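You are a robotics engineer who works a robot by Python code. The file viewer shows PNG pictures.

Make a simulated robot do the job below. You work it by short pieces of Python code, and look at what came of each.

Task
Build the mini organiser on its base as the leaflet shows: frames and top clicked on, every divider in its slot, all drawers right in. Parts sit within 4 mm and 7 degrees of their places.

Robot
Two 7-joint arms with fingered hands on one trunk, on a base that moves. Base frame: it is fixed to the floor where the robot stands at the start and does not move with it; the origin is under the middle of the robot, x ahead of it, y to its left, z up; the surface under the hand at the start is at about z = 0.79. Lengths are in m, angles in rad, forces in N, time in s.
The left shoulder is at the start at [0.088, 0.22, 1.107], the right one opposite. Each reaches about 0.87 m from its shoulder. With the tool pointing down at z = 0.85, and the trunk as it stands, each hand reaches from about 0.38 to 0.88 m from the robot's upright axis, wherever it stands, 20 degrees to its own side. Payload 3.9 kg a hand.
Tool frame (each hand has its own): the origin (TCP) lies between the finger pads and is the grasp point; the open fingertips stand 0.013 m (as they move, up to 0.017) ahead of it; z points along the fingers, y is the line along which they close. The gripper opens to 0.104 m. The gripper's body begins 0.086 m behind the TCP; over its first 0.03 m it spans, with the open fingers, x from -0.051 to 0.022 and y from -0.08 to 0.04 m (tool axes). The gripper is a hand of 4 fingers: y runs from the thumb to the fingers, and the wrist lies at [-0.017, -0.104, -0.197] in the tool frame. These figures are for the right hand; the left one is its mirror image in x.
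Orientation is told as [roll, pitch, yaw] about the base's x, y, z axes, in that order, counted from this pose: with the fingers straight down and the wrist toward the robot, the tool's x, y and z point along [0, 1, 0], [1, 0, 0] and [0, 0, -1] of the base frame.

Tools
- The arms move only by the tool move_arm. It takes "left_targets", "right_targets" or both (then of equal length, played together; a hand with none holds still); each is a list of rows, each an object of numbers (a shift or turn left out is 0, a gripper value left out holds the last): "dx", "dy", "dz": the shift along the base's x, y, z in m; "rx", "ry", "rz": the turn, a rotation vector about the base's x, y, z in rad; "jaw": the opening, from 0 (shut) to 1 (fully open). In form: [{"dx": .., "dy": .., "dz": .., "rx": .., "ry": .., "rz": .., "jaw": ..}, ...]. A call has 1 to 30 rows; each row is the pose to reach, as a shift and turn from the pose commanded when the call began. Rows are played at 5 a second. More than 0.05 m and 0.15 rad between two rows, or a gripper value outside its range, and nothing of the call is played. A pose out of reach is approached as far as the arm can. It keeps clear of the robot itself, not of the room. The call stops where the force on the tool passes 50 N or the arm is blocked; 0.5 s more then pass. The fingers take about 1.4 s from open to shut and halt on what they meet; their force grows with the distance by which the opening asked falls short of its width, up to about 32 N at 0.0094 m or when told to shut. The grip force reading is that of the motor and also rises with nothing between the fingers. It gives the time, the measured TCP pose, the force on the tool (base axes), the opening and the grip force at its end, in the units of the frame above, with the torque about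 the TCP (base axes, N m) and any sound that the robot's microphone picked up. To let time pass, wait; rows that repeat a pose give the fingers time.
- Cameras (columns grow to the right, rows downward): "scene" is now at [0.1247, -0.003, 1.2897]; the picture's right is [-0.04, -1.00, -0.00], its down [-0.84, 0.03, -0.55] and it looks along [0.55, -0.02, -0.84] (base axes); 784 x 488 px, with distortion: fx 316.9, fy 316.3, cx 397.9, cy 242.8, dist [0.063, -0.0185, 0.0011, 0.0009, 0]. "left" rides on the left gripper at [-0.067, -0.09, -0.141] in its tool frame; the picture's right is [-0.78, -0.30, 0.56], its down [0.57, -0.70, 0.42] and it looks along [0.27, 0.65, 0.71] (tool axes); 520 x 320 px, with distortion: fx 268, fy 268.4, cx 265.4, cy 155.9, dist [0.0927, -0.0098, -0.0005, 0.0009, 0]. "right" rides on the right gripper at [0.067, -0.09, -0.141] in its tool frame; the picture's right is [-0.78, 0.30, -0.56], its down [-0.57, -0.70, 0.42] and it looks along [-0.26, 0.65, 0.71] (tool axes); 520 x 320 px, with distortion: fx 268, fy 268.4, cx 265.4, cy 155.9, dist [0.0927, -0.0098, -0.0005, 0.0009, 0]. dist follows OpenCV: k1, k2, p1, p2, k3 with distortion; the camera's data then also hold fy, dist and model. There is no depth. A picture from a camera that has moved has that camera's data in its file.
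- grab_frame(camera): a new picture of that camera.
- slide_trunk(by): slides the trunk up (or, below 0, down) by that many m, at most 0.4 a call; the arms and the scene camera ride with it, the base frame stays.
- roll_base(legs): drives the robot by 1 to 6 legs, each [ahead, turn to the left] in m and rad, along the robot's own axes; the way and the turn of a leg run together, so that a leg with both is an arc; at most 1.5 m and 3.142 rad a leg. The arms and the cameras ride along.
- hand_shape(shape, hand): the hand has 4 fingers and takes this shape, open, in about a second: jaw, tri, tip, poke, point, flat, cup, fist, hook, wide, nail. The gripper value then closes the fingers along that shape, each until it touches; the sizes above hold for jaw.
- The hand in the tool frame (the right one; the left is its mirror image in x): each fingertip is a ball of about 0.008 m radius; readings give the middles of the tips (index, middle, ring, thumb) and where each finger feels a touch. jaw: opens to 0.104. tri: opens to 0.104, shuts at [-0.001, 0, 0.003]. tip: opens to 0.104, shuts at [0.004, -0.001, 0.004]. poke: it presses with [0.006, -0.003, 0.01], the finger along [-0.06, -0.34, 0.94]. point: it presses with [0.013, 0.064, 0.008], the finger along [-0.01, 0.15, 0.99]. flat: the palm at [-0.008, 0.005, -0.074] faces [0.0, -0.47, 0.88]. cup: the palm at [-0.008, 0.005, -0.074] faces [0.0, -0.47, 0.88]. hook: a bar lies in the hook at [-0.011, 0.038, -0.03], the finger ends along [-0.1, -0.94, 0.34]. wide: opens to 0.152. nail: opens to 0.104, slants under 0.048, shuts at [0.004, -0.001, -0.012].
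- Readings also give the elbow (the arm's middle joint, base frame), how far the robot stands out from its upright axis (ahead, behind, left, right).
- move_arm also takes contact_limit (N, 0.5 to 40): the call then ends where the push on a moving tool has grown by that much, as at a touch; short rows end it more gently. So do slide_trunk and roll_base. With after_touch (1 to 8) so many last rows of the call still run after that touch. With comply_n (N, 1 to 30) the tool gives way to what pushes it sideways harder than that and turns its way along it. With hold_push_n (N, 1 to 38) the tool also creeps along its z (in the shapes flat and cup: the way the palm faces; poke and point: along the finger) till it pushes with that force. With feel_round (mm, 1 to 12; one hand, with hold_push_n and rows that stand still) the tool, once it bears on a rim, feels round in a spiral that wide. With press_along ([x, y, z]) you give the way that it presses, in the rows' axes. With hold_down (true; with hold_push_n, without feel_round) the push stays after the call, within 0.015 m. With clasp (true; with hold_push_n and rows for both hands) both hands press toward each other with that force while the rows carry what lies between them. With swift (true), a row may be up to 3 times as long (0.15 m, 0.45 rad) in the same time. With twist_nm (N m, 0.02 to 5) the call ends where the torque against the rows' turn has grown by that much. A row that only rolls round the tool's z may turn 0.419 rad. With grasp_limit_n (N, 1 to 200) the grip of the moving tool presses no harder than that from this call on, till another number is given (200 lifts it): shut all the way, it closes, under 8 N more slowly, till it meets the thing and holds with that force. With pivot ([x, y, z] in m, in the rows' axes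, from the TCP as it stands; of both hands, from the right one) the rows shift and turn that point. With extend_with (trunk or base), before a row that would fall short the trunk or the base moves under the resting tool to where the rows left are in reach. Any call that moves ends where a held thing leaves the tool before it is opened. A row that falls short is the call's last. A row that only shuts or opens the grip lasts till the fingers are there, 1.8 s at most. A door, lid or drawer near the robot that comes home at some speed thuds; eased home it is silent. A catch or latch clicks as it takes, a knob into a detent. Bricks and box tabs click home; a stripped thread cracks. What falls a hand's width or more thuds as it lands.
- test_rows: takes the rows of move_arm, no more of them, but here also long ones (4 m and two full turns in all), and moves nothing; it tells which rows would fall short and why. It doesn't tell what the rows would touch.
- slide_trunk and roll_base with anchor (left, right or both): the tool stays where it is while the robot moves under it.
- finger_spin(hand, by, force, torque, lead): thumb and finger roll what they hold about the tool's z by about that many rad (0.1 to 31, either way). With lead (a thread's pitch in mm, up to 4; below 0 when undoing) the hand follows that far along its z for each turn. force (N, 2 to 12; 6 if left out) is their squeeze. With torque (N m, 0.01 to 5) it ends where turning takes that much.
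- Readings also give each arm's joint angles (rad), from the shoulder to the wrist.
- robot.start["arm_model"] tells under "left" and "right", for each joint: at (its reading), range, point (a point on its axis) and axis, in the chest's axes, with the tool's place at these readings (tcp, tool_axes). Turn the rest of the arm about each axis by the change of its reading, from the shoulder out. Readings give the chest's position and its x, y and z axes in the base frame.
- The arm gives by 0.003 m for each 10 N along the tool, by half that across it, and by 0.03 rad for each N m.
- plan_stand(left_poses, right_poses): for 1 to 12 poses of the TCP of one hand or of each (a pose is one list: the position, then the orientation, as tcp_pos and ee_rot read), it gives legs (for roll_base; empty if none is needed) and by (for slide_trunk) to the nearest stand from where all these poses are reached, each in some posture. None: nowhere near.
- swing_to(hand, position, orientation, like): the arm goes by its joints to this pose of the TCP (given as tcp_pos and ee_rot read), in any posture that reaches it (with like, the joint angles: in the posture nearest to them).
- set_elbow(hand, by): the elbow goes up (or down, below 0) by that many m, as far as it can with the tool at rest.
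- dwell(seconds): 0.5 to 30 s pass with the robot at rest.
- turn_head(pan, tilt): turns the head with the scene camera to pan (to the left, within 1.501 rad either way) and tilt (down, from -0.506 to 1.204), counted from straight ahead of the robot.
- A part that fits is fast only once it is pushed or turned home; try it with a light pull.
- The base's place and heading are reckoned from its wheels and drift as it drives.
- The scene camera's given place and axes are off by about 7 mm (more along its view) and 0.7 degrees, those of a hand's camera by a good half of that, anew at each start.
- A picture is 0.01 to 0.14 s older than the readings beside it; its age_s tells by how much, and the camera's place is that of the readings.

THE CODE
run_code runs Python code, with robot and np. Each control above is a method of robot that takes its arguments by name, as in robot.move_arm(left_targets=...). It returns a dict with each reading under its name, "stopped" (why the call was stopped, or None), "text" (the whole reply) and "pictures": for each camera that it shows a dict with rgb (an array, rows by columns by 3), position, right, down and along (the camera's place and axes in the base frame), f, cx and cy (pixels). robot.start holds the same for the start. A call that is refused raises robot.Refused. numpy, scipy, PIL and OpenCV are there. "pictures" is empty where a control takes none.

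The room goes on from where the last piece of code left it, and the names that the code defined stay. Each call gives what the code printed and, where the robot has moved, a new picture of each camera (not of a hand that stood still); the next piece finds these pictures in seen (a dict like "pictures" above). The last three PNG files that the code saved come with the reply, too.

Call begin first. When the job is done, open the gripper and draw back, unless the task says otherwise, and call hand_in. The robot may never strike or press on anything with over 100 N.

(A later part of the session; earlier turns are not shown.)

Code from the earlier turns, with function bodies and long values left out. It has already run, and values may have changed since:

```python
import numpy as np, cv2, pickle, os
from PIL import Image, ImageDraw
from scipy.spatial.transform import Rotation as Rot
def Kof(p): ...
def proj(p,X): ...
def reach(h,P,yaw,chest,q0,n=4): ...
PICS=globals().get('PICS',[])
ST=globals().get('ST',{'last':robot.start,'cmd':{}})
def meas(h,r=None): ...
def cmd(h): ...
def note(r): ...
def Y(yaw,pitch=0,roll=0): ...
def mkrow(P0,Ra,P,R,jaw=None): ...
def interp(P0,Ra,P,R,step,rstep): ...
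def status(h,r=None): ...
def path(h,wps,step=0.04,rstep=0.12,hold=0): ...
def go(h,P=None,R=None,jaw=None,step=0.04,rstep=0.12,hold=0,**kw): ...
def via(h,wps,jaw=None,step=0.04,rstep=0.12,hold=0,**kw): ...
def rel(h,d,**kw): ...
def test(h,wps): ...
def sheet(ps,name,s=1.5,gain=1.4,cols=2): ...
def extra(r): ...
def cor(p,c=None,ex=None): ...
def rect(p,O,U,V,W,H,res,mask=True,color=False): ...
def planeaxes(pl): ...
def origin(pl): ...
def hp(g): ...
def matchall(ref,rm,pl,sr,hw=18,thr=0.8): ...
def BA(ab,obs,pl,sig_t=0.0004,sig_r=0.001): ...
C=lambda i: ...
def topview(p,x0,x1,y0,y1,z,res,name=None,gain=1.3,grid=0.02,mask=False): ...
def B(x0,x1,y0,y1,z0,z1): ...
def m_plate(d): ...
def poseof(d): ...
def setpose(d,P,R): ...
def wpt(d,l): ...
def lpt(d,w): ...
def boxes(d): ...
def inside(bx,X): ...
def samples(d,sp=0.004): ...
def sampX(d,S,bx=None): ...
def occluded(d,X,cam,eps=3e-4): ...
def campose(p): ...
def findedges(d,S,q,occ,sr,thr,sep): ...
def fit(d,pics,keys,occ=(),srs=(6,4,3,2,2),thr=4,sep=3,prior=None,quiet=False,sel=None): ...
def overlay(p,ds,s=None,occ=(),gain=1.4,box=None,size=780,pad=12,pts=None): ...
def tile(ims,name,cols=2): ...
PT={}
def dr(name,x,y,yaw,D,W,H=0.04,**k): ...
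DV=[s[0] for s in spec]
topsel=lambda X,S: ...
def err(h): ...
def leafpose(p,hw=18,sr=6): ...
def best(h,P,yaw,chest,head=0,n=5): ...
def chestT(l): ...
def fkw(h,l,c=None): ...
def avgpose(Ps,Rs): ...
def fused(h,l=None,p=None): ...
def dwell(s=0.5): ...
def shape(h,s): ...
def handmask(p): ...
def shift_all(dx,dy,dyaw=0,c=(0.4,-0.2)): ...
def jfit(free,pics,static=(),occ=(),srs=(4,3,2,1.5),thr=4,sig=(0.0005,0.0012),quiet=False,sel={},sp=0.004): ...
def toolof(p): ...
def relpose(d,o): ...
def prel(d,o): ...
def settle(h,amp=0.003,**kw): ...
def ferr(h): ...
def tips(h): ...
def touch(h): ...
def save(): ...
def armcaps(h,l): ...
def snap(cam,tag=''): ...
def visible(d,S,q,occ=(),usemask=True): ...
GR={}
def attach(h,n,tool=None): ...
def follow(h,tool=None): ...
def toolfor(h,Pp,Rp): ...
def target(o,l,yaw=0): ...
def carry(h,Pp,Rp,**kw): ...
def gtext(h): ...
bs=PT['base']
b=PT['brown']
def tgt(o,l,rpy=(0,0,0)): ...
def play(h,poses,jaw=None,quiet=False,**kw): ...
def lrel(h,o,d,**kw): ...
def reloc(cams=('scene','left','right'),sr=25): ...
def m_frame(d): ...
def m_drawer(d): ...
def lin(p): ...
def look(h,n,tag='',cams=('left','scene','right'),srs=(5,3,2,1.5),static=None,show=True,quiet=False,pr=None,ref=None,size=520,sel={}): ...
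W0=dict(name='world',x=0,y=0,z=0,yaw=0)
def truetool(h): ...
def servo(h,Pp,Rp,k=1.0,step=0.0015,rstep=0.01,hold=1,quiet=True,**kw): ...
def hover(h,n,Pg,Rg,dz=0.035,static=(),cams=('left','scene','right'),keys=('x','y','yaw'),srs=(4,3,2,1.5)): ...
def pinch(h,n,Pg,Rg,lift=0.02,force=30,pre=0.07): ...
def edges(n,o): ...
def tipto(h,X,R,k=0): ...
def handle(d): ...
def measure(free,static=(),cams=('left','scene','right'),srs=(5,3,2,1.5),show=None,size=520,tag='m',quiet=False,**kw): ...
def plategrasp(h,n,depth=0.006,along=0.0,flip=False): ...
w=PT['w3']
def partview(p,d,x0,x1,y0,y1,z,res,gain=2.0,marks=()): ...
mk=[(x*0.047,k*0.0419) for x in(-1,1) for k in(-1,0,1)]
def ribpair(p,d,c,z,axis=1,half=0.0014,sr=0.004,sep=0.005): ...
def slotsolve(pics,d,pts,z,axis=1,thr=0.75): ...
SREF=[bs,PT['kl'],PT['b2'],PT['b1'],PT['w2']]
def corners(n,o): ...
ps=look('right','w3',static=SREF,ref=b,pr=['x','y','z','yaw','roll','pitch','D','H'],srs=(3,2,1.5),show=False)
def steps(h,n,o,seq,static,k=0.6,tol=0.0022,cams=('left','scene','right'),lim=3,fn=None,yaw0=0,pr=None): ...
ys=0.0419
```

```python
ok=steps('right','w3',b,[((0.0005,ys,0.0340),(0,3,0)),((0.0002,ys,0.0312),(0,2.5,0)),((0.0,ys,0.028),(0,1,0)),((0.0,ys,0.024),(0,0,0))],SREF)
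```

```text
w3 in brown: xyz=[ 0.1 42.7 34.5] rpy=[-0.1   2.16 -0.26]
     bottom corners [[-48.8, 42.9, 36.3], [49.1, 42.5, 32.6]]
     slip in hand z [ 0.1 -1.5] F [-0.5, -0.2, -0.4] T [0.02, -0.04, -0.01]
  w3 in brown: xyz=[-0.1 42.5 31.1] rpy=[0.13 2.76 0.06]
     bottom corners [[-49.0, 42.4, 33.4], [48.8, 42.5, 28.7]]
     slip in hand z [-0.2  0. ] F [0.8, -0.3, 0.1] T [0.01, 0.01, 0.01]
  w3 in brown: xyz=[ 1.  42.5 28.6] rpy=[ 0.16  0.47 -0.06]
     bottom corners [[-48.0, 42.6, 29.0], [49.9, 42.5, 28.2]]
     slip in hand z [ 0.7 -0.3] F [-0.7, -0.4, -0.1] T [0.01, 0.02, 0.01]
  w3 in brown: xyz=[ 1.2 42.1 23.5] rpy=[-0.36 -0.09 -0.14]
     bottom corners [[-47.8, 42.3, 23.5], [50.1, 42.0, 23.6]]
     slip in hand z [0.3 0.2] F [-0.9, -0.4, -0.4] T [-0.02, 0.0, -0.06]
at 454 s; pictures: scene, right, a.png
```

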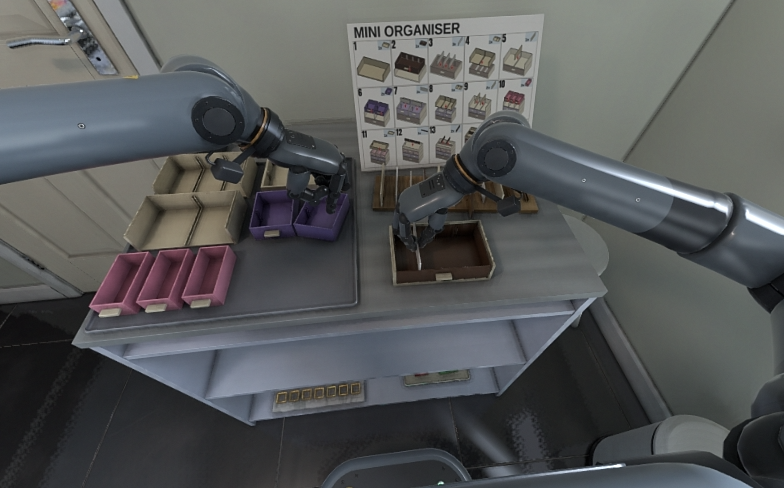

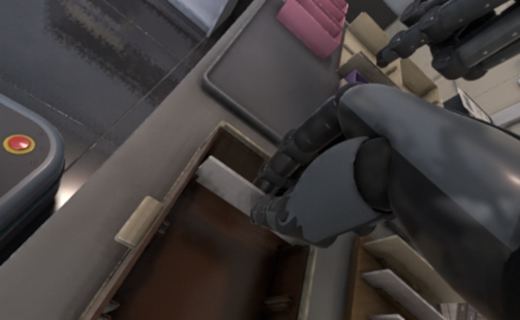

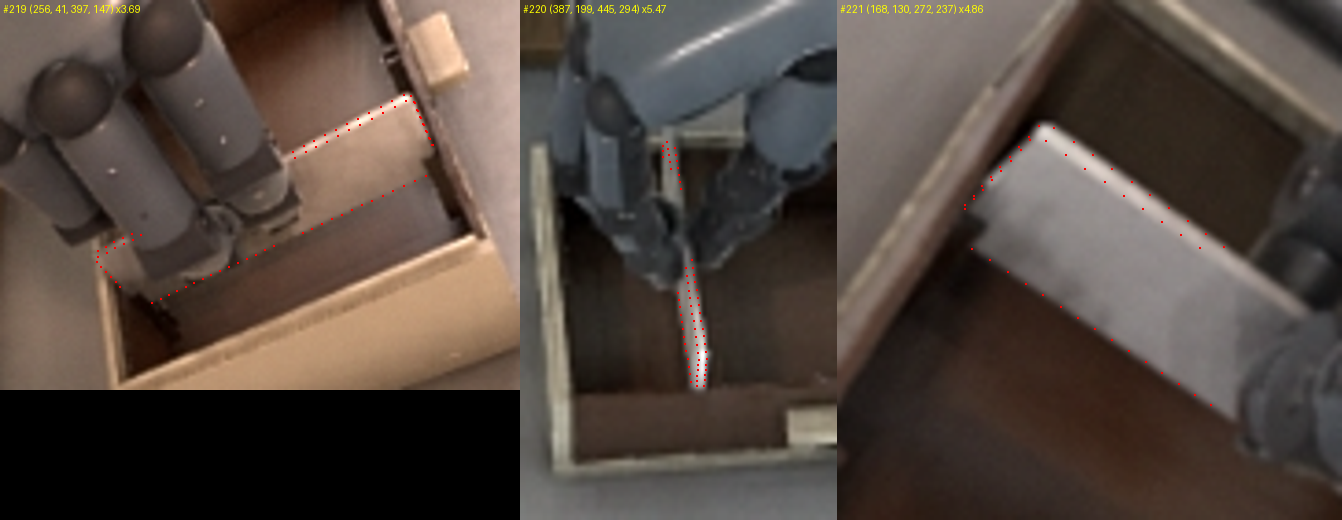

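```python
def finish(h,n,o,l,static,jaw=0.075,up=0.05,lim=3,yaw0=0,zmax=0.004,free=None,cams=('left','scene','right')):
    P0,R0_=poseof(o); Rt=R0_@Rot.from_euler('z',np.radians(yaw0)).as_matrix()
    r=servo(h,wpt(o,l),Rt,k=0.5,step=0.002,contact_limit=lim,hold=2,quiet=False); print(gtext(h))
    ps=look(h,n,static=static,ref=o,show=False,quiet=True,srs=(3,2,1.5),cams=cams)
    if relpose(PT[n],o)[0][2]>l[2]+zmax: print('NOT DOWN'); return False
    rel(h,(0,0,0),jaw=jaw,hold=2,quiet=True); GR.pop(h); print(gtext(h))
    rel(h,(0,0,0.016),step=0.002,contact_limit=3,quiet=True); rel(h,(0,0,up-0.016),step=0.01,hold=1); dwell()
    return True
if finish('right','w3',b,(0.0003,ys+0.0002,0.0035),SREF):
    ps=measure([(w,['x','y','z','yaw','roll','pitch']),(bs,dict(x=.002,y=.002,yaw=.01))],static=SREF,srs=(3,2,1.5)); prel(w,b); save()
```

```text
right t=456 P=[ 0.3504 -0.1971  0.8278] rpy=[ 0.5 -2.2 89.3] err=[3.1 0.9 1. ] rerr=[-0.3 -0.1 -0.2] F=[-0.7, 0.5, -0.8] T=[0.01, -0.02, 0.02] gap=0.0 grip=11.9
right_finger_gap: 0.0 | right_grip_force: 11.9 | right_fingertips: [[0.007, 0.0075, 0.0044], [-0.0112, 0.0065, 0.0035], [-0.0306, -0.0049, -0.0647], [0.0, -0.0069, 0.0028]] | right_touch: [[0.007, 0.0019, 0.004], [-0.0119, 0.0012, 0.0028], -, [-0.0002, -0.0006, 0.003]]
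  w3 in brown: xyz=[ 2.  41.5  4.1] rpy=[-0.25 -0.52 -0.89]
right_finger_gap: 0.0065 | right_grip_force: 0.1 | right_fingertips: [[0.0077, 0.0104, 0.0044], [-0.0112, 0.0103, 0.0038], [-0.0296, -0.0065, -0.0546], [-0.0009, -0.0123, 0.0032]]
right t=461 P=[ 0.3478 -0.1978  0.8761] rpy=[ 0.3 -2.2 89.3] err=[ 0.5  0.2 -0.7] rerr=[-0.3 -0.2 -0.2] F=[-0.7, 0.2, 0.6] T=[0.01, 0.01, 0.0] gap=0.0065 grip=0.0
  w3 x=349.1(0.9) y=-197.8(0.3) z=798.4(0.4) yaw=-1.38(0.33) roll=0.02(0.58) pitch=-0.04(0.52) n [72, 45, 65]
  base x=348.7(0.4) y=-239.7(0.3) yaw=-1.06(0.15) n [312, 512, 145]
  med 0.31 pic shifts [[-0.1, -0.2, -0.1], [-0.1, 0.3, -0.1], [0.2, -0.1, 0.1]]
  w3 in brown: xyz=[ 2.5 41.8  2. ] rpy=[ 0.02 -0.04 -0.41]
at 462 s; pictures: scene, right, a.png
```

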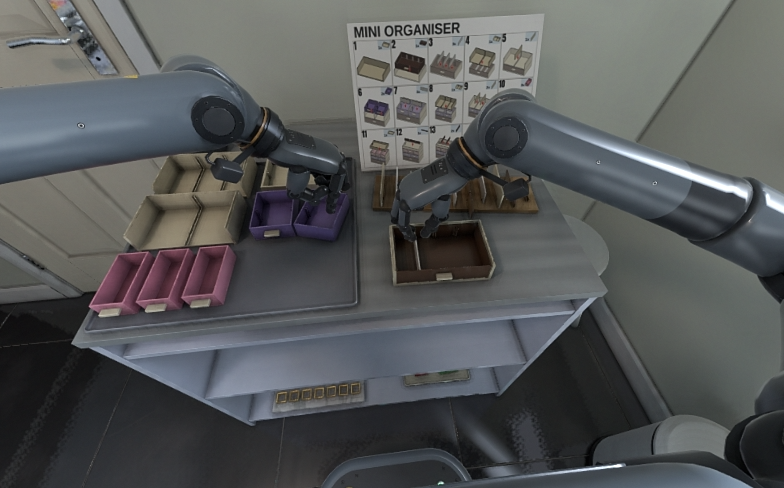

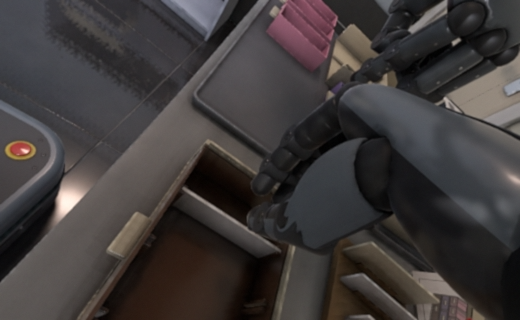

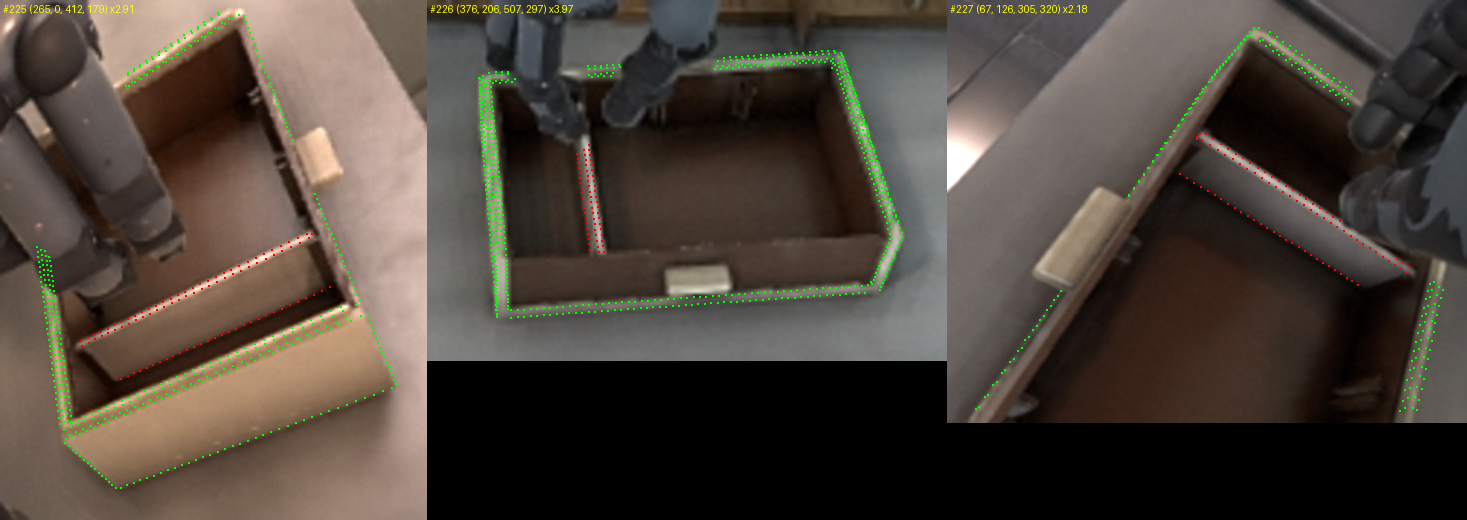

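```python
ASM=['base','brown','w3']
def movegroup(names,old,new):
    P0,R0_=poseof(old); P1,R1=poseof(new); dR=Rot.from_euler('z',new['yaw']-old['yaw']).as_matrix()
    for n in names:
        P,R=poseof(PT[n]); setpose(PT[n],dR@(P-P0)+P0+[new['x']-old['x'],new['y']-old['y'],0],dR@R)
def seat(n,o,l,yaw=0): setpose(PT[n],*tgt(o,l,(0,0,yaw)))
seat('brown',bs,(-0.0013,0.0005,0.0068)); seat('w3',b,(0,0.0419,0.0022))
def rebase(ps,ref='base',static=(),srs=(4,3,2,1.5),quiet=False,sd=0.003):
    d=PT[ref]; old=dict(d)
    jfit([(d,dict(x=sd,y=sd,yaw=sd*6))],ps,static=[s for s in static if s['name'] not in ASM],occ=PT.values(),srs=srs,quiet=quiet); movegroup([n for n in ASM if n!=ref],old,d)
SL={n:dict(PT[n],name='slot_'+n) for n in DV if n!='w3'}
SL['w3']=dict(SL['k2'],name='slot_w3',x=0.5044,y=-0.4647)
rel('right',(0,0,0.06),step=0.02,quiet=True)
go('right',(0.555,-0.385,0.90),Y(83),step=0.025,rstep=0.05,hold=1,quiet=True); dwell(); p1=snap('right','rack slot')
go('right',(0.545,-0.46,0.885),Y(83),step=0.025,hold=1,quiet=True); dwell(); p2=snap('right','rack slot'); p3=snap('scene')
go('right',(0.57,-0.41,0.885),Y(60),step=0.025,rstep=0.04,hold=1,quiet=True); dwell(); p4=snap('right','rack slot')
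tile([partview(p,SL['w3'],-0.05,0.05,-0.02,0.045,0.006,0.00015,gain=2.2,marks=[(0,0),(0.03,0),(-0.03,0)]) for p in(p1,p2,p4)],'b.png',3)
```

```text
at 471 s; pictures: scene, right, b.png
```

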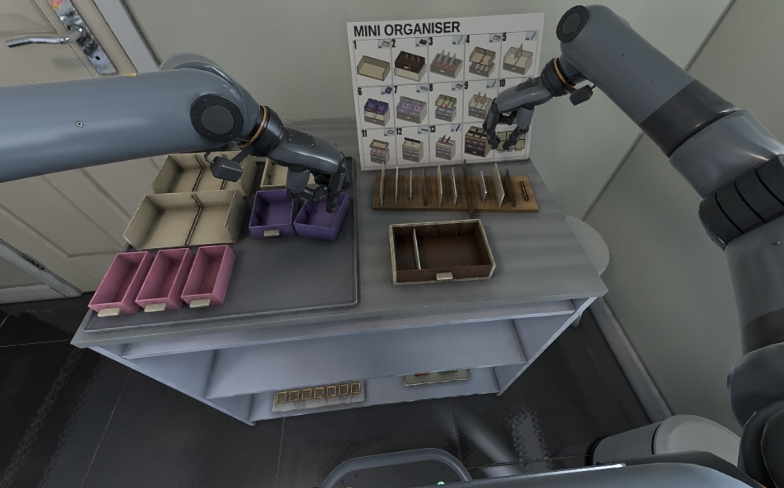

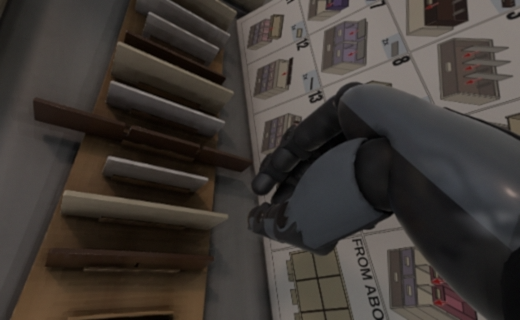

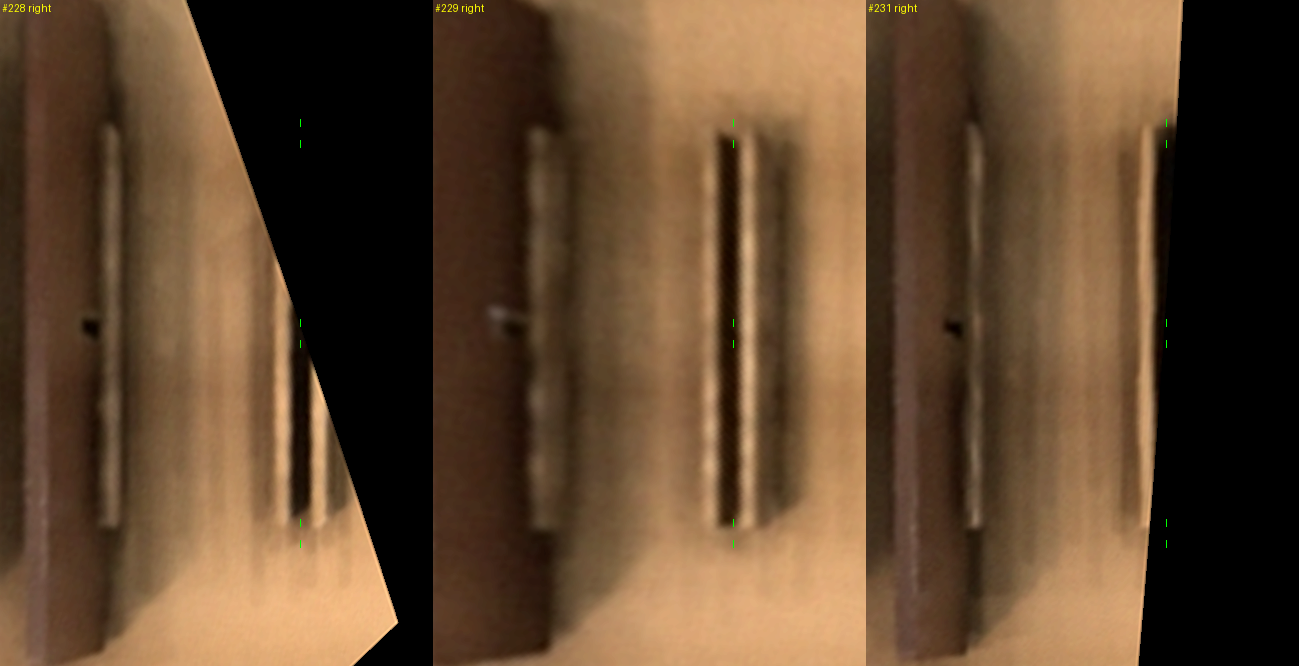

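```python
for n in('w1','w2','s1','s2'): PT[n].update(H=0.030,W=0.0025)
for n in('w1','w2'): PT[n]['D']=0.0977
Pg,Rg=plategrasp('right','w2',depth=0.0045,flip=True); print(Pg)
Ph=np.array([0.50,-0.33,1.0])
print(test('right',[(Ph,Y(30)),(Ph,Y(-40)),(Ph,Rg),(Pg+[0,0,0.1],Rg),(Pg,Rg)]))
Pg1,Rg1=plategrasp('right','w1',depth=0.0045,flip=True)
print(test('right',[(Ph,Y(30)),(Ph,Y(-40)),(Ph,Rg),(Pg1+[0,0,0.1],Rg),(Pg1,Rg)]))
Pg2,Rg2=plategrasp('left','w1',depth=0.0045); print(test('left',[(Pg2+[0,0,0.1],Rg2),(Pg2,Rg2)]))
Pg2,Rg2=plategrasp('left','w2',depth=0.0045); print(test('left',[(Pg2+[0,0,0.1],Rg2),(Pg2,Rg2)]))
```

```text
[ 0.5245 -0.3058  0.828 ]
every row is in reach
right fingertips at the last pose, as now bent (base frame): [[0.532, -0.317, 0.824], [0.513, -0.315, 0.824], [0.497, -0.295, 0.882], [0.527, -0.294, 0.825]]
right hand would fall short: row 7 (row 7: the arm would meet the other arm; short by 0.022 m and 0.0 rad; another posture of the arm reaches the last pose; with extend_with the robot looks for a place from which the rows are in reach)
right fingertips at the last pose, as now bent (base frame): [[0.548, -0.19, 0.824], [0.53, -0.188, 0.824], [0.513, -0.168, 0.882], [0.543, -0.166, 0.825]]
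every row is in reach
left fingertips at the last pose, as now bent (base frame): [[0.534, -0.178, 0.825], [0.553, -0.177, 0.874], [0.572, -0.176, 0.882], [0.536, -0.174, 0.868]]
left hand would fall short: row 1, 2 (row 1: the arm is stretched; short by 0.029 m and 0.035 rad; no clear posture reaches the last pose from here; it does with the base 0.1 m ahead and 0.0 to the left; it does with the tool turned by [-0.07, -0.524, 0.0] rad about the base axes; with extend_with the robot looks for a place from which the rows are in reach)
left fingertips at the last pose, as now bent (base frame): [[0.518, -0.306, 0.825], [0.536, -0.305, 0.874], [0.556, -0.303, 0.882], [0.52, -0.302, 0.868]]
at 471 s; pictures: scene
```

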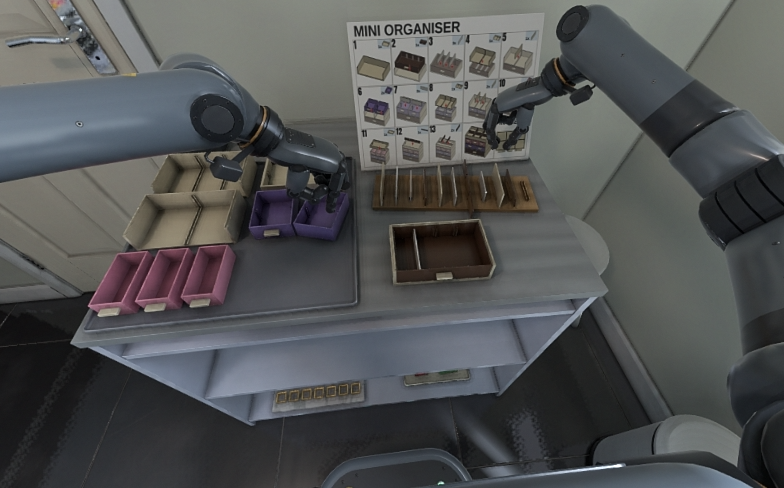

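```python
go('left',(0.38,0.08,0.98),Y(-75),step=0.03,quiet=True)
via('right',[((0.55,-0.39,1.0),None),(Ph,Y(30)),(Ph,Y(-40)),(Ph,Rg)],rstep=0.08,step=0.03)
rel('right',(0,0,0),jaw=0.07,hold=1,quiet=True); print(ST['last']['right_joint angles'])
go('right',Pg+[0,0,0.09],Rg,step=0.02,quiet=True)
RK=lambda *ex:[PT[n] for n in DV if n not in ASM and n not in ex and n[0]!='k']
ps=hover('right','w2',Pg,Rg,dz=0.028,static=RK('w2')+[bs],keys=dict(x=.002,y=.002,yaw=.01,z=.002))
```

```text
right t=482 P=[ 0.5022 -0.3291  1.0014] rpy=[  0.3   0.2 -97.3] err=[2.2 0.9 1.4] rerr=[ 0.2 -0.3 -0.1] F=[0.1, 0.3, -0.2] T=[-0.02, 0.0, 0.02] gap=0.0065 grip=0.0
[1.885, 0.846, -1.737, 1.436, 1.672, -1.915, 2.532]
ferr [ 2.06 -0.62  0.03  0.13 -0.23 -0.04]
  w2 x=525.3(0.5) y=-305.9(0.5) yaw=-7.08(0.36) z=799.4(0.9) n [66, 68, 56]
  med 0.38 pic shifts [[0.1, 0.3, 0.0], [-0.1, 0.3, -0.1], [0.3, 0.0, 0.0]]
tips in part [[9.0, -10.7, 52.3], [-9.9, -10.6, 52.8], [-28.5, 6.1, 111.2], [0.4, 12.0, 53.5]]
at 488 s; pictures: scene, right, left, a.png
```

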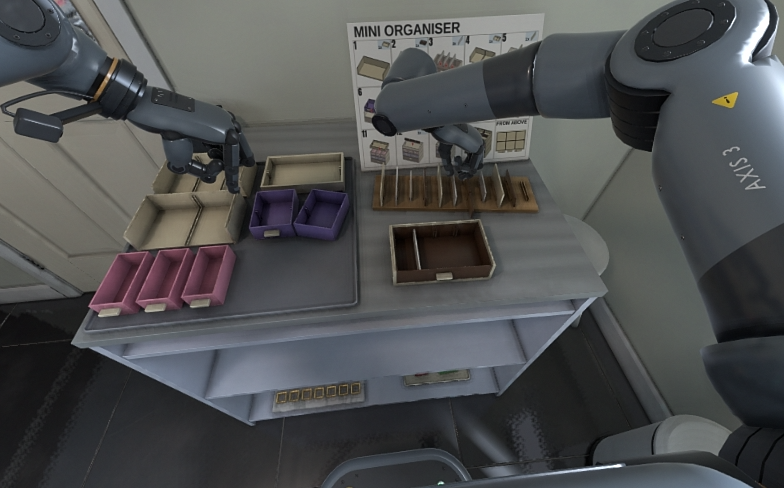

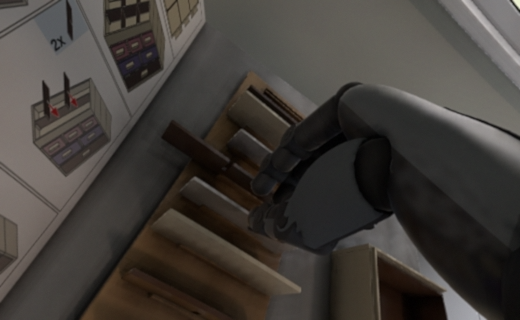

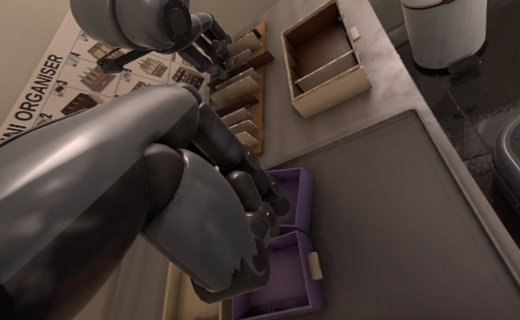

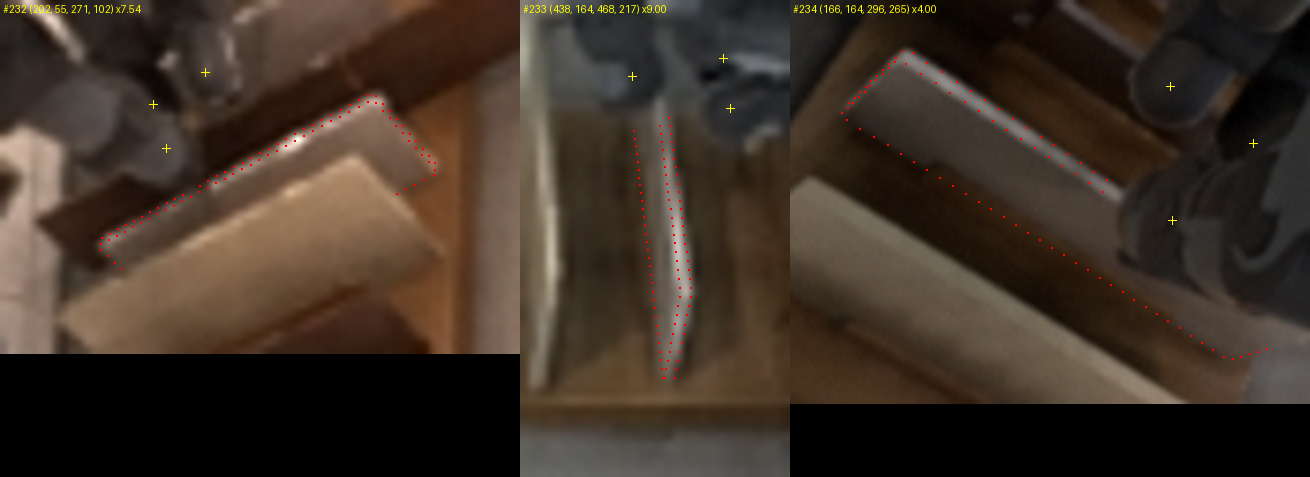

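```python
def creep_down(h,n,Pg,dzs=(0.014,0.009,0.006,0.003,0.0),lim=2.5):
    for dz in dzs:
        r=go(h,Pg+[0,0,dz],step=0.003,contact_limit=lim,hold=1,quiet=True); t=lpt(PT[n],tips(h))*1000
        tc=[l for l in r['text'].split('\n') if l.startswith(h+'_touch')]
        print(dz,'idx',t[0].round(1),'mid',t[1].round(1),'thumb',t[3].round(1),r[h+'_ft_force'],tc)
        if r['stopped']: return False
    return True
Pg,Rg=plategrasp('right','w2',depth=0.005,flip=True); Pg=Pg+[-0.001,-0.0008,0]
ok=creep_down('right','w2',Pg); dwell()
ps=measure([(PT['b2'],dict(roll=.1)),(PT['w2'],dict(roll=.1)),(PT['kl'],dict(roll=.1))],static=RK('w2','b2')+[bs])
```

```text
0.014 idx [  7.7 -10.9  36.5] mid [-11.2 -10.7  37. ] thumb [-0.9 11.8 37.7] [-0.7, 0.2, -0.3] []
0.009 idx [ 7.8 -9.6 32. ] mid [-11.1  -9.5  32.6] thumb [-0.7 13.1 33.3] [0.1, 0.4, 0.3] []
0.006 idx [  8.3 -11.   29.6] mid [-10.6 -10.8  30.1] thumb [-0.3 11.7 30.8] [0.0, 1.1, -0.4] []
0.003 idx [  8.2 -10.3  25.2] mid [-10.7 -10.1  25.7] thumb [-0.3 12.4 26.4] [-0.7, 0.8, 0.3] []
0.0 idx [  9.9 -10.9  24. ] mid [ -9.  -10.8  24.5] thumb [ 1.3 11.8 25.2] [0.6, 0.1, 0.0] []
  b2 roll=-0.13(0.35) n [86, 70, 83]
  w2 roll=-0.41(0.61) n [43, 62, 34]
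  kl roll=0.28(0.95) n [68, 71, 29]
  med 0.37 pic shifts [[0.1, 0.2, 0.0], [-0.1, 0.3, -0.1], [0.5, 0.2, 0.2]]
at 493 s; pictures: scene, right, a.png
```

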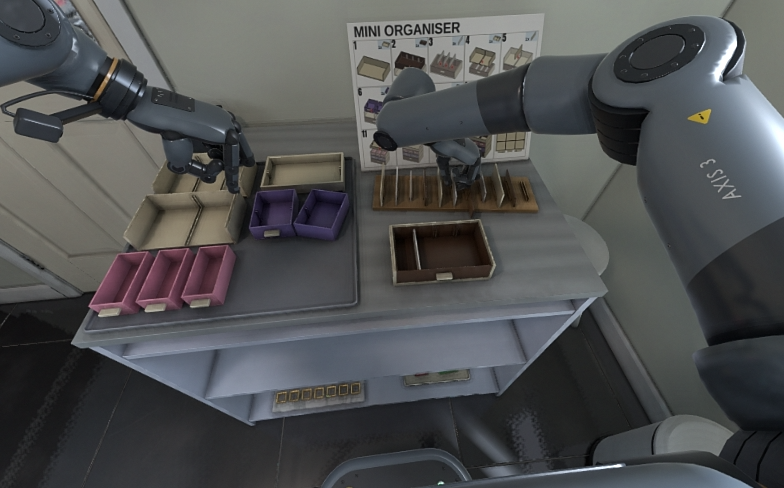

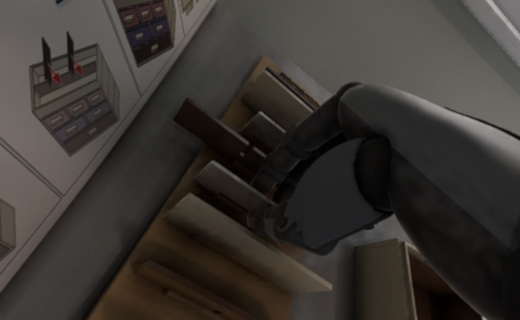

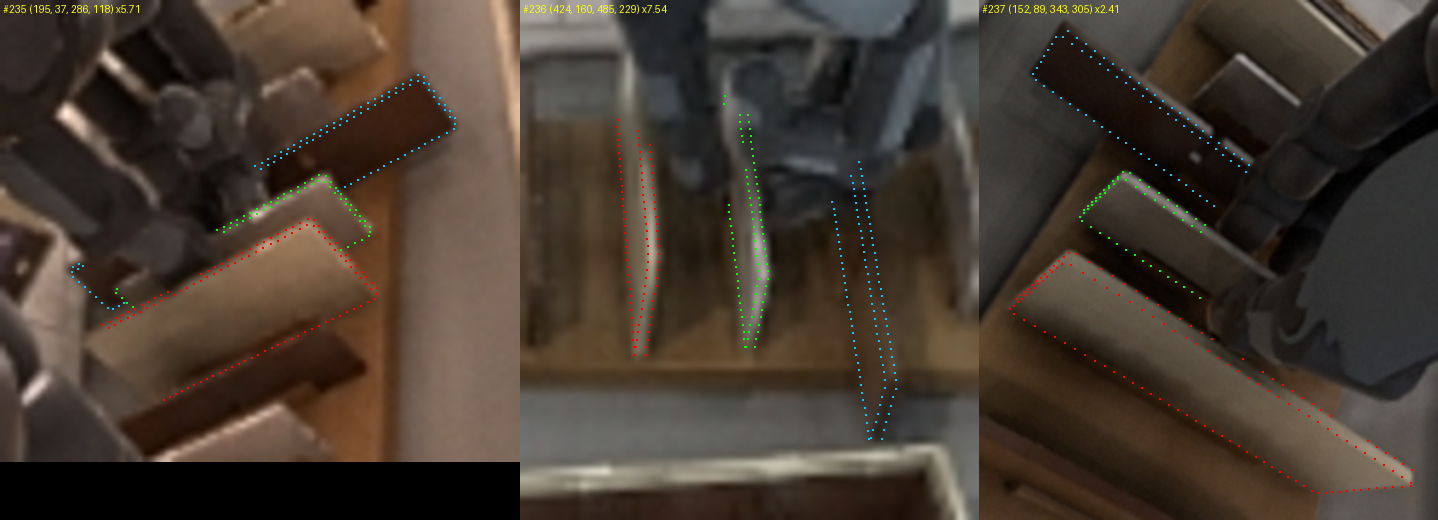

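```python
for n in('b2','w2','kl'): PT[n]['roll']=0
def pull(h,n,force=12):
    rel(h,(0,0,0),jaw=0,hold=4,grasp_limit_n=force,quiet=True); print(gtext(h)); attach(h,n)
    r=rel(h,(0,0,0.014),step=0.002,hold=1,contact_limit=4,quiet=True)
    if r['stopped']: return False
    rel(h,(0,0,0.036),step=0.006,hold=1); dwell(); print(gtext(h)); return True
def flip180(h,n):
    nn,t,Rr=GR[h]; GR[h]=(nn,t,Rr@Rot.from_euler('z',np.pi).as_matrix()); follow(h)
if pull('right','w2'):
    ps=look('right','w2',static=RK('w2'),ref=W0,srs=(5,3,2,1.5),show=False)
    via('right',[(cmd('right')[0]+[0,0,0.11],None),(Ph,None),(Ph,Y(-40)),(Ph,Y(30)),((0.40,-0.28,0.98),Y(85))],rstep=0.08,step=0.03); flip180('right','w2'); print(gtext('right'))
    go('left',(0.385,-0.075,0.92),Y(-75),step=0.025,quiet=True)
    carry('right',*tgt(b,(0,0,0.095)),step=0.025,rstep=0.04,quiet=True)
    carry('right',*tgt(b,(-0.001,0,0.052),(0,3,0)),step=0.01,rstep=0.02,quiet=True); settle('right',0.002); dwell()
    SREF=[bs,PT['w3'],PT['b2'],PT['b1'],PT['w1']]
    ps=look('right','w2',static=SREF,ref=b,srs=(5,3,2,1.5))
    x=slotsolve([ps[0],ps[2]],b,mk,0.032)
```

```text
right_finger_gap: 0.0 | right_grip_force: 12.0 | right_fingertips: [[0.0069, 0.007, 0.0051], [-0.0114, 0.0076, 0.0031], [-0.0299, -0.0047, -0.0649], [0.0, -0.0073, 0.0023]] | right_touch: [[0.0068, 0.002, 0.0039], [-0.011, 0.0011, 0.003], -, [0.0005, -0.0013, 0.0033]]
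right t=498 P=[ 0.5258 -0.3062  0.8786] rpy=[  0.1   0.2 -97.1] err=[1.5 0.5 1.2] rerr=[ 0.2 -0.1  0. ] F=[0.2, -0.8, -0.3] T=[-0.03, 0.02, -0.03] gap=0.0 grip=11.7
right_finger_gap: 0.0 | right_grip_force: 12.2 | right_fingertips: [[0.0069, 0.007, 0.0051], [-0.0114, 0.0076, 0.0031], [-0.0299, -0.0047, -0.0649], [0.0, -0.0073, 0.0023]] | right_touch: [[0.0061, 0.0014, 0.0043], [-0.011, 0.0004, 0.0031], -, [-0.0006, -0.0013, 0.0034]]
  w2 x=524.2(0.7) y=-306.2(0.5) z=849.2(0.8) yaw=-8.76(0.81) roll=4.39(0.95) pitch=0.97(1.14) n [62, 54, 38]
  med 0.3 pic shifts [[0.1, 0.2, 0.1], [-0.0, 0.1, -0.0], [0.4, -0.1, 0.1]]
  w2 in world: xyz=[ 524.2 -306.2  849.2] rpy=[ 4.39  0.97 -8.76]
right t=509 P=[ 0.3996 -0.2798  0.9798] rpy=[ 0.3  0.2 85. ] err=[-0.4  0.2 -0.2] rerr=[-0.2  0.3 -0. ] F=[-0.1, 0.6, 0.1] T=[0.01, -0.04, 0.01] gap=0.0 grip=11.6
right_finger_gap: 0.0 | right_grip_force: 11.6 | right_fingertips: [[0.0069, 0.007, 0.0051], [-0.0114, 0.0076, 0.0031], [-0.0303, -0.0041, -0.0639], [0.0, -0.0073, 0.0023]] | right_touch: [[0.0063, 0.0009, 0.0025], [-0.0107, 0.0007, 0.0032], -, [0.0004, -0.0009, 0.0027]]
  w2 x=347.2(0.3) y=-240.1(0.4) z=850.3(0.4) yaw=0.04(0.62) roll=-0.07(0.79) pitch=3.73(0.59) n [68, 44, 40]
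  med 0.32 pic shifts [[0.5, 0.1, -0.1], [-0.2, 0.3, -0.0], [0.2, 0.0, 0.0]]
  w2 in brown: xyz=[-0.2 -0.9 54. ] rpy=[-0.07  3.73  1.1 ]
[[241.     -0.047   0.     -0.1     0.901  -1.002]
 [243.     -0.047  -0.042  -0.55    0.918   0.36 ]
 [243.     -0.047   0.     -0.15    0.99    0.583]
 [243.      0.047   0.      0.55    0.912   0.583]]
offset mm 0.18  dz mm -0.14  yaw mrad 9.6 res [ 0.  -0.2  0.2 -0. ]
at 517 s; pictures: scene, right, left, a.png
```

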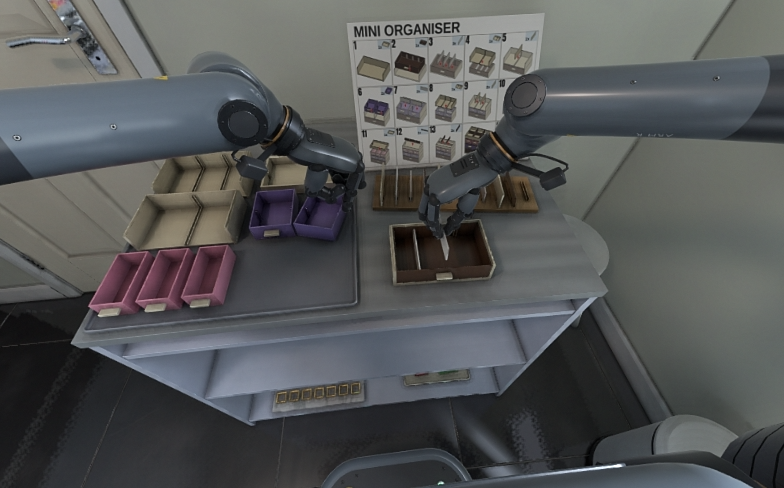

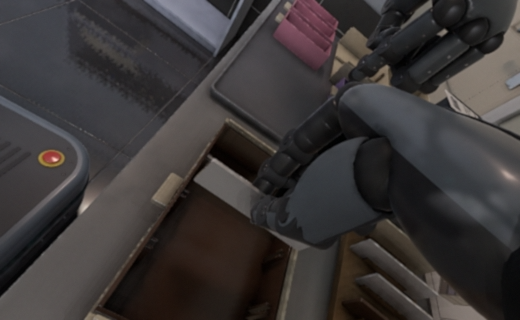

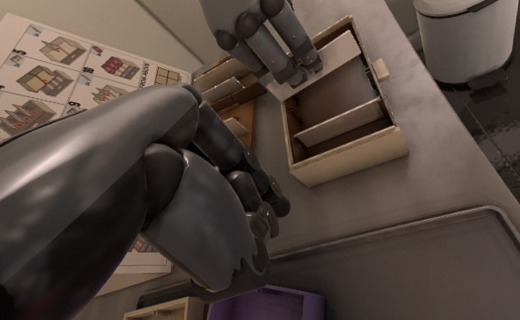

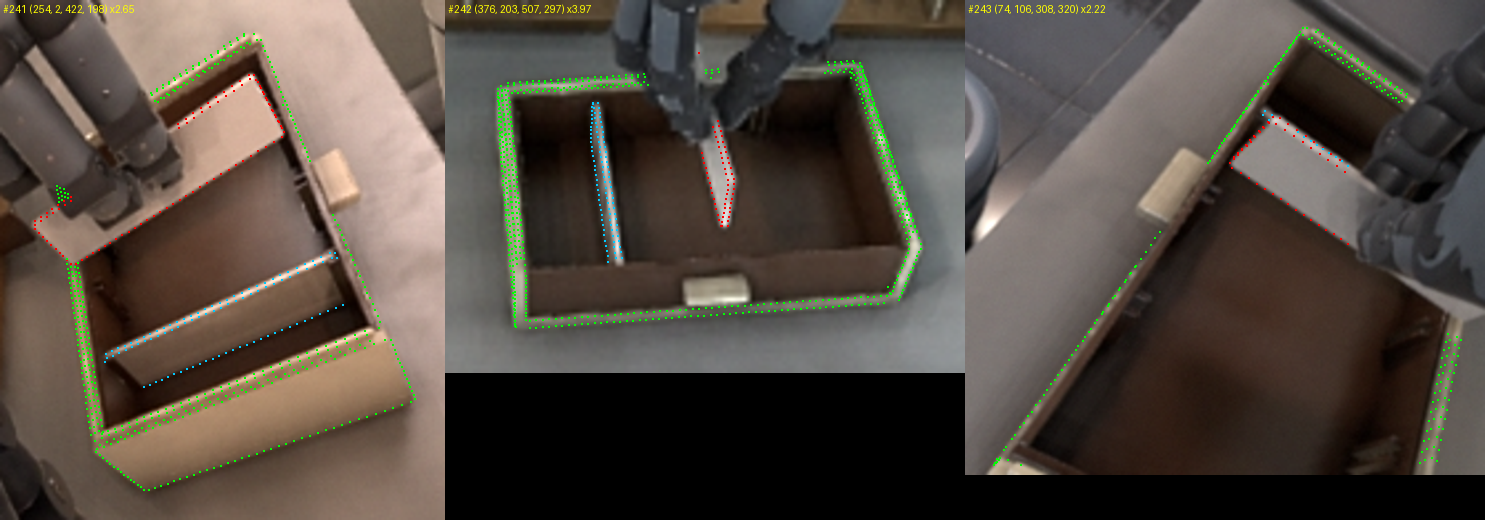

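```python
def brownseq(ys): return [((-0.002,ys,0.046),(0,3,0)),((-0.002,ys,0.0415),(0,3,0)),((-0.0015,ys,0.0385),(0,3,0)),((0.0003,ys,0.0362),(0,3,0)),((0.0003,ys,0.0338),(0,3,0)),((0.0,ys,0.0312),(0,2.5,0)),((0.0,ys,0.028),(0,1,0)),((0.0,ys,0.024),(0,0,0))]
b['yaw']+=0.003
ok=steps('right','w2',b,brownseq(0.0001),SREF); print(ok)
```

```text
w2 in brown: xyz=[-2.8  0.4 45.8] rpy=[ 0.14  3.33 -0.22]
     bottom corners [[-51.6, 0.6, 48.6], [45.9, 0.2, 43.0]]
     slip in hand z [0.3 0.4] F [0.7, 0.8, 0.0] T [-0.02, 0.01, 0.0]
  w2 in brown: xyz=[-0.8  0.1 42.4] rpy=[0.08 2.88 0.14]
     bottom corners [[-49.6, -0.0, 44.9], [48.0, 0.2, 40.0]]
     slip in hand z [-0.2 -0.2] F [-0.5, -0.5, -0.8] T [-0.02, 0.01, -0.05]
  w2 in brown: xyz=[-1.4  0.1 38. ] rpy=[0.21 2.86 0.13]
     bottom corners [[-50.2, -0.0, 40.4], [47.4, 0.2, 35.6]]
     slip in hand z [-0.3 -0.3] F [0.3, 0.4, 0.1] T [-0.01, 0.02, -0.04]
  w2 in brown: xyz=[-0.4  0.6 36.8] rpy=[-0.25  4.03  0.33]
     bottom corners [[-49.2, 0.3, 40.2], [48.3, 0.9, 33.4]]
     slip in hand z [-0.7  1.2] F [-2.0, -0.3, 0.3] T [0.01, -0.02, -0.01]
  w2 in brown: xyz=[ 0.9 -0.  33.7] rpy=[ 0.37  2.87 -0.09]
     bottom corners [[-47.9, 0.0, 36.1], [49.7, -0.1, 31.2]]
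     slip in hand z [ 0.1 -0.5] F [-0.8, 0.7, 0.2] T [0.0, 0.03, -0.03]
  w2 in brown: xyz=[ 1.1  0.4 30.5] rpy=[-0.73  1.63 -0.74]
     bottom corners [[-47.7, 1.0, 31.9], [50.0, -0.2, 29.1]]
     slip in hand z [ 0.7 -0.7] F [0.6, -0.4, -0.5] T [-0.01, -0.02, 0.01]
  w2 in brown: xyz=[ 0.9  0.3 28.6] rpy=[-0.55  1.35 -0.27]
     bottom corners [[-48.0, 0.6, 29.8], [49.7, 0.1, 27.4]]
     slip in hand z [0.2 0.7] F [0.2, -0.2, 0.2] T [-0.02, 0.02, 0.0]
  w2 in brown: xyz=[-0.5 -0.1 23.7] rpy=[0.3  0.01 0.39]
     bottom corners [[-49.3, -0.5, 23.7], [48.4, 0.2, 23.6]]
     slip in hand z [-0.3 -0.4] F [-0.2, -0.6, 0.6] T [-0.05, 0.01, -0.01]
True
at 526 s; pictures: scene, right, a.png
```

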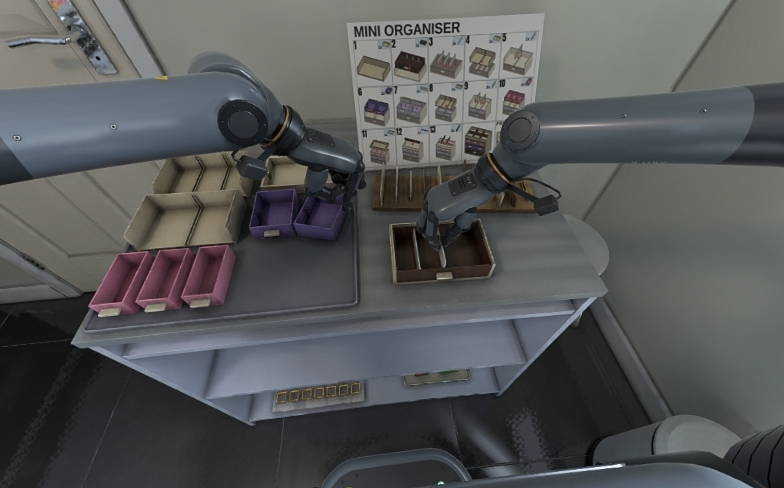

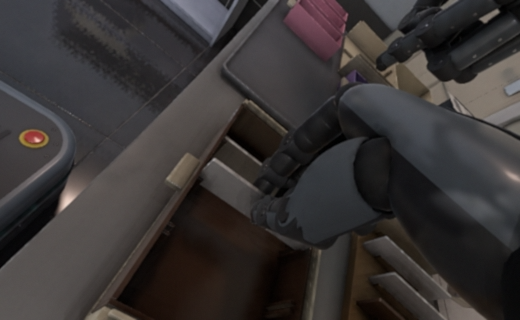

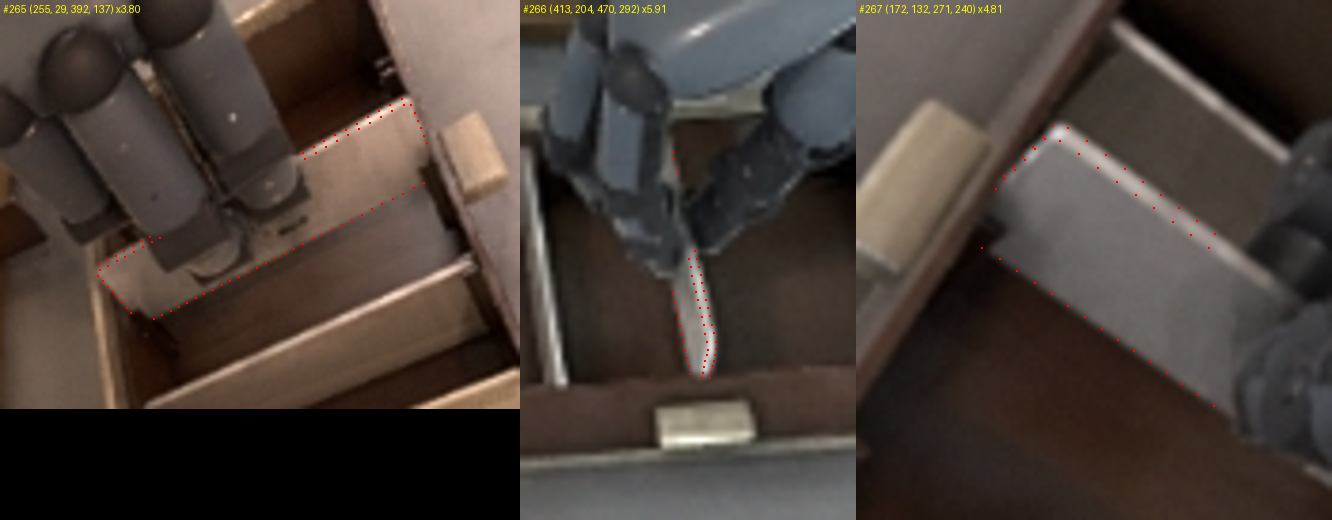

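```python
if finish('right','w2',b,(0.0,0.0001,0.0035),SREF):
    w=PT['w2']; ps=measure([(w,['x','y','z','yaw','roll','pitch'])],static=SREF,srs=(3,2,1.5),show=[]); rebase(ps,static=SREF); prel(w,b)
    ASM.append('w2'); seat('w2',b,(0,0,0.0022)); save()
    tile([overlay(p,[w,bs],occ=PT.values()) for p in ps[::2]],'b.png')
    go('left',(0.36,0.20,1.0),Y(-75),step=0.03,quiet=True)
    Pg,Rg=plategrasp('right','w1',depth=0.0045,flip=True)
    wp=[(cmd('right')[0]+[0,0,0.10],None),((0.44,-0.30,1.0),Y(85)),(Ph,Y(30)),(Ph,Y(-40)),(Ph,Rg),(Pg+[0,0,0.12],Rg)]
    print(test('right',wp[1:]+[(Pg,Rg)]))
    via('right',wp,rstep=0.08,step=0.03); rel('right',(0,0,0),jaw=0.02,hold=1,quiet=True); rel('right',(0,0,0),jaw=0.06,hold=1,quiet=True)
    ps=hover('right','w1',Pg,Rg,dz=0.028,static=RK('w1')+[bs],keys=dict(x=.002,y=.002,yaw=.01,z=.002))
```

```text
right t=529 P=[ 0.346  -0.2394  0.8276] rpy=[ 0.1 -3.8 90.4] err=[ 0.5 -0.  -0.5] rerr=[-0.4  0.1 -0. ] F=[-0.2, 0.4, -0.2] T=[-0.02, 0.03, 0.0] gap=0.0 grip=11.8
right_finger_gap: 0.0 | right_grip_force: 11.8 | right_fingertips: [[0.0069, 0.007, 0.0051], [-0.0114, 0.0076, 0.0031], [-0.0303, -0.0041, -0.0639], [0.0, -0.0073, 0.0023]] | right_touch: [[0.0064, 0.0007, 0.0029], [-0.0105, 0.0013, 0.0025], -, [0.0005, -0.0007, 0.0034]]
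  w2 in brown: xyz=[ 0.  -0.3  3.6] rpy=[-0.14 -0.02 -0.03]
right_finger_gap: 0.0077 | right_grip_force: 0.0 | right_fingertips: [[0.0075, 0.0111, 0.0039], [-0.0111, 0.0108, 0.0028], [-0.0301, -0.0064, -0.0551], [-0.0014, -0.0129, 0.0033]]
right t=534 P=[ 0.3453 -0.2394  0.8784] rpy=[ 0.1 -3.8 90.4] err=[-0.2 -0.   0.3] rerr=[-0.4  0.1 -0. ] F=[0.7, 0.1, -1.0] T=[-0.02, -0.02, -0.01] gap=0.0078 grip=0.0
  w2 x=347.2(1.2) y=-239.6(0.3) z=798.3(0.3) yaw=-0.60(0.34) roll=-0.14(0.58) pitch=-0.02(0.52) n [71, 43, 70]
  med 0.27 pic shifts [[0.6, 0.1, -0.1], [-0.2, -0.1, 0.1], [0.3, -0.6, 0.1]]
  base x=351.0(0.4) y=-240.0(0.3) yaw=-1.21(0.15) n [352, 518, 143]
  med 0.38 pic shifts [[-0.1, 0.2, -0.1], [-0.1, 0.3, -0.0], [0.4, -0.4, 0.1]]
  w2 in brown: xyz=[-2.5 -0.2  2. ] rpy=[-0.14 -0.02  0.45]
right hand would fall short: row 7, 8, 9 (row 7: joint 6 at its end (1 is at the shoulder); short by 0.003 m and 2.199 rad; another posture of the arm reaches the last pose; with extend_with the robot looks for a place from which the rows are in reach)
right fingertips at the last pose, as now bent (base frame): [[0.548, -0.19, 0.824], [0.529, -0.188, 0.825], [0.513, -0.168, 0.882], [0.543, -0.165, 0.825]]
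right t=549 P=[ 0.5431 -0.1771  0.9497] rpy=[  0.1   0.1 -97.3] err=[2.4 1.4 1.7] rerr=[ 0.1 -0.1 -0.1] F=[0.2, -0.5, -0.2] T=[0.01, -0.03, 0.04] gap=0.0078 grip=0.1
ferr [ 2.49  0.08 -0.    0.1  -0.14 -0.16]
  w1 x=541.4(0.6) y=-178.8(0.4) yaw=-6.98(0.37) z=798.9(0.8) n [53, 70, 59]
  med 0.35 pic shifts [[0.2, 0.3, 0.1], [-0.0, 0.3, -0.0], [0.4, -0.1, 0.3]]
tips in part [[10.5, -10.5, 54.4], [-9.6, -10.3, 52.8], [-28.4, 7.8, 111.1], [1.3, 12.5, 54.7]]
at 556 s; pictures: scene, right, left, b.png, a.png
```

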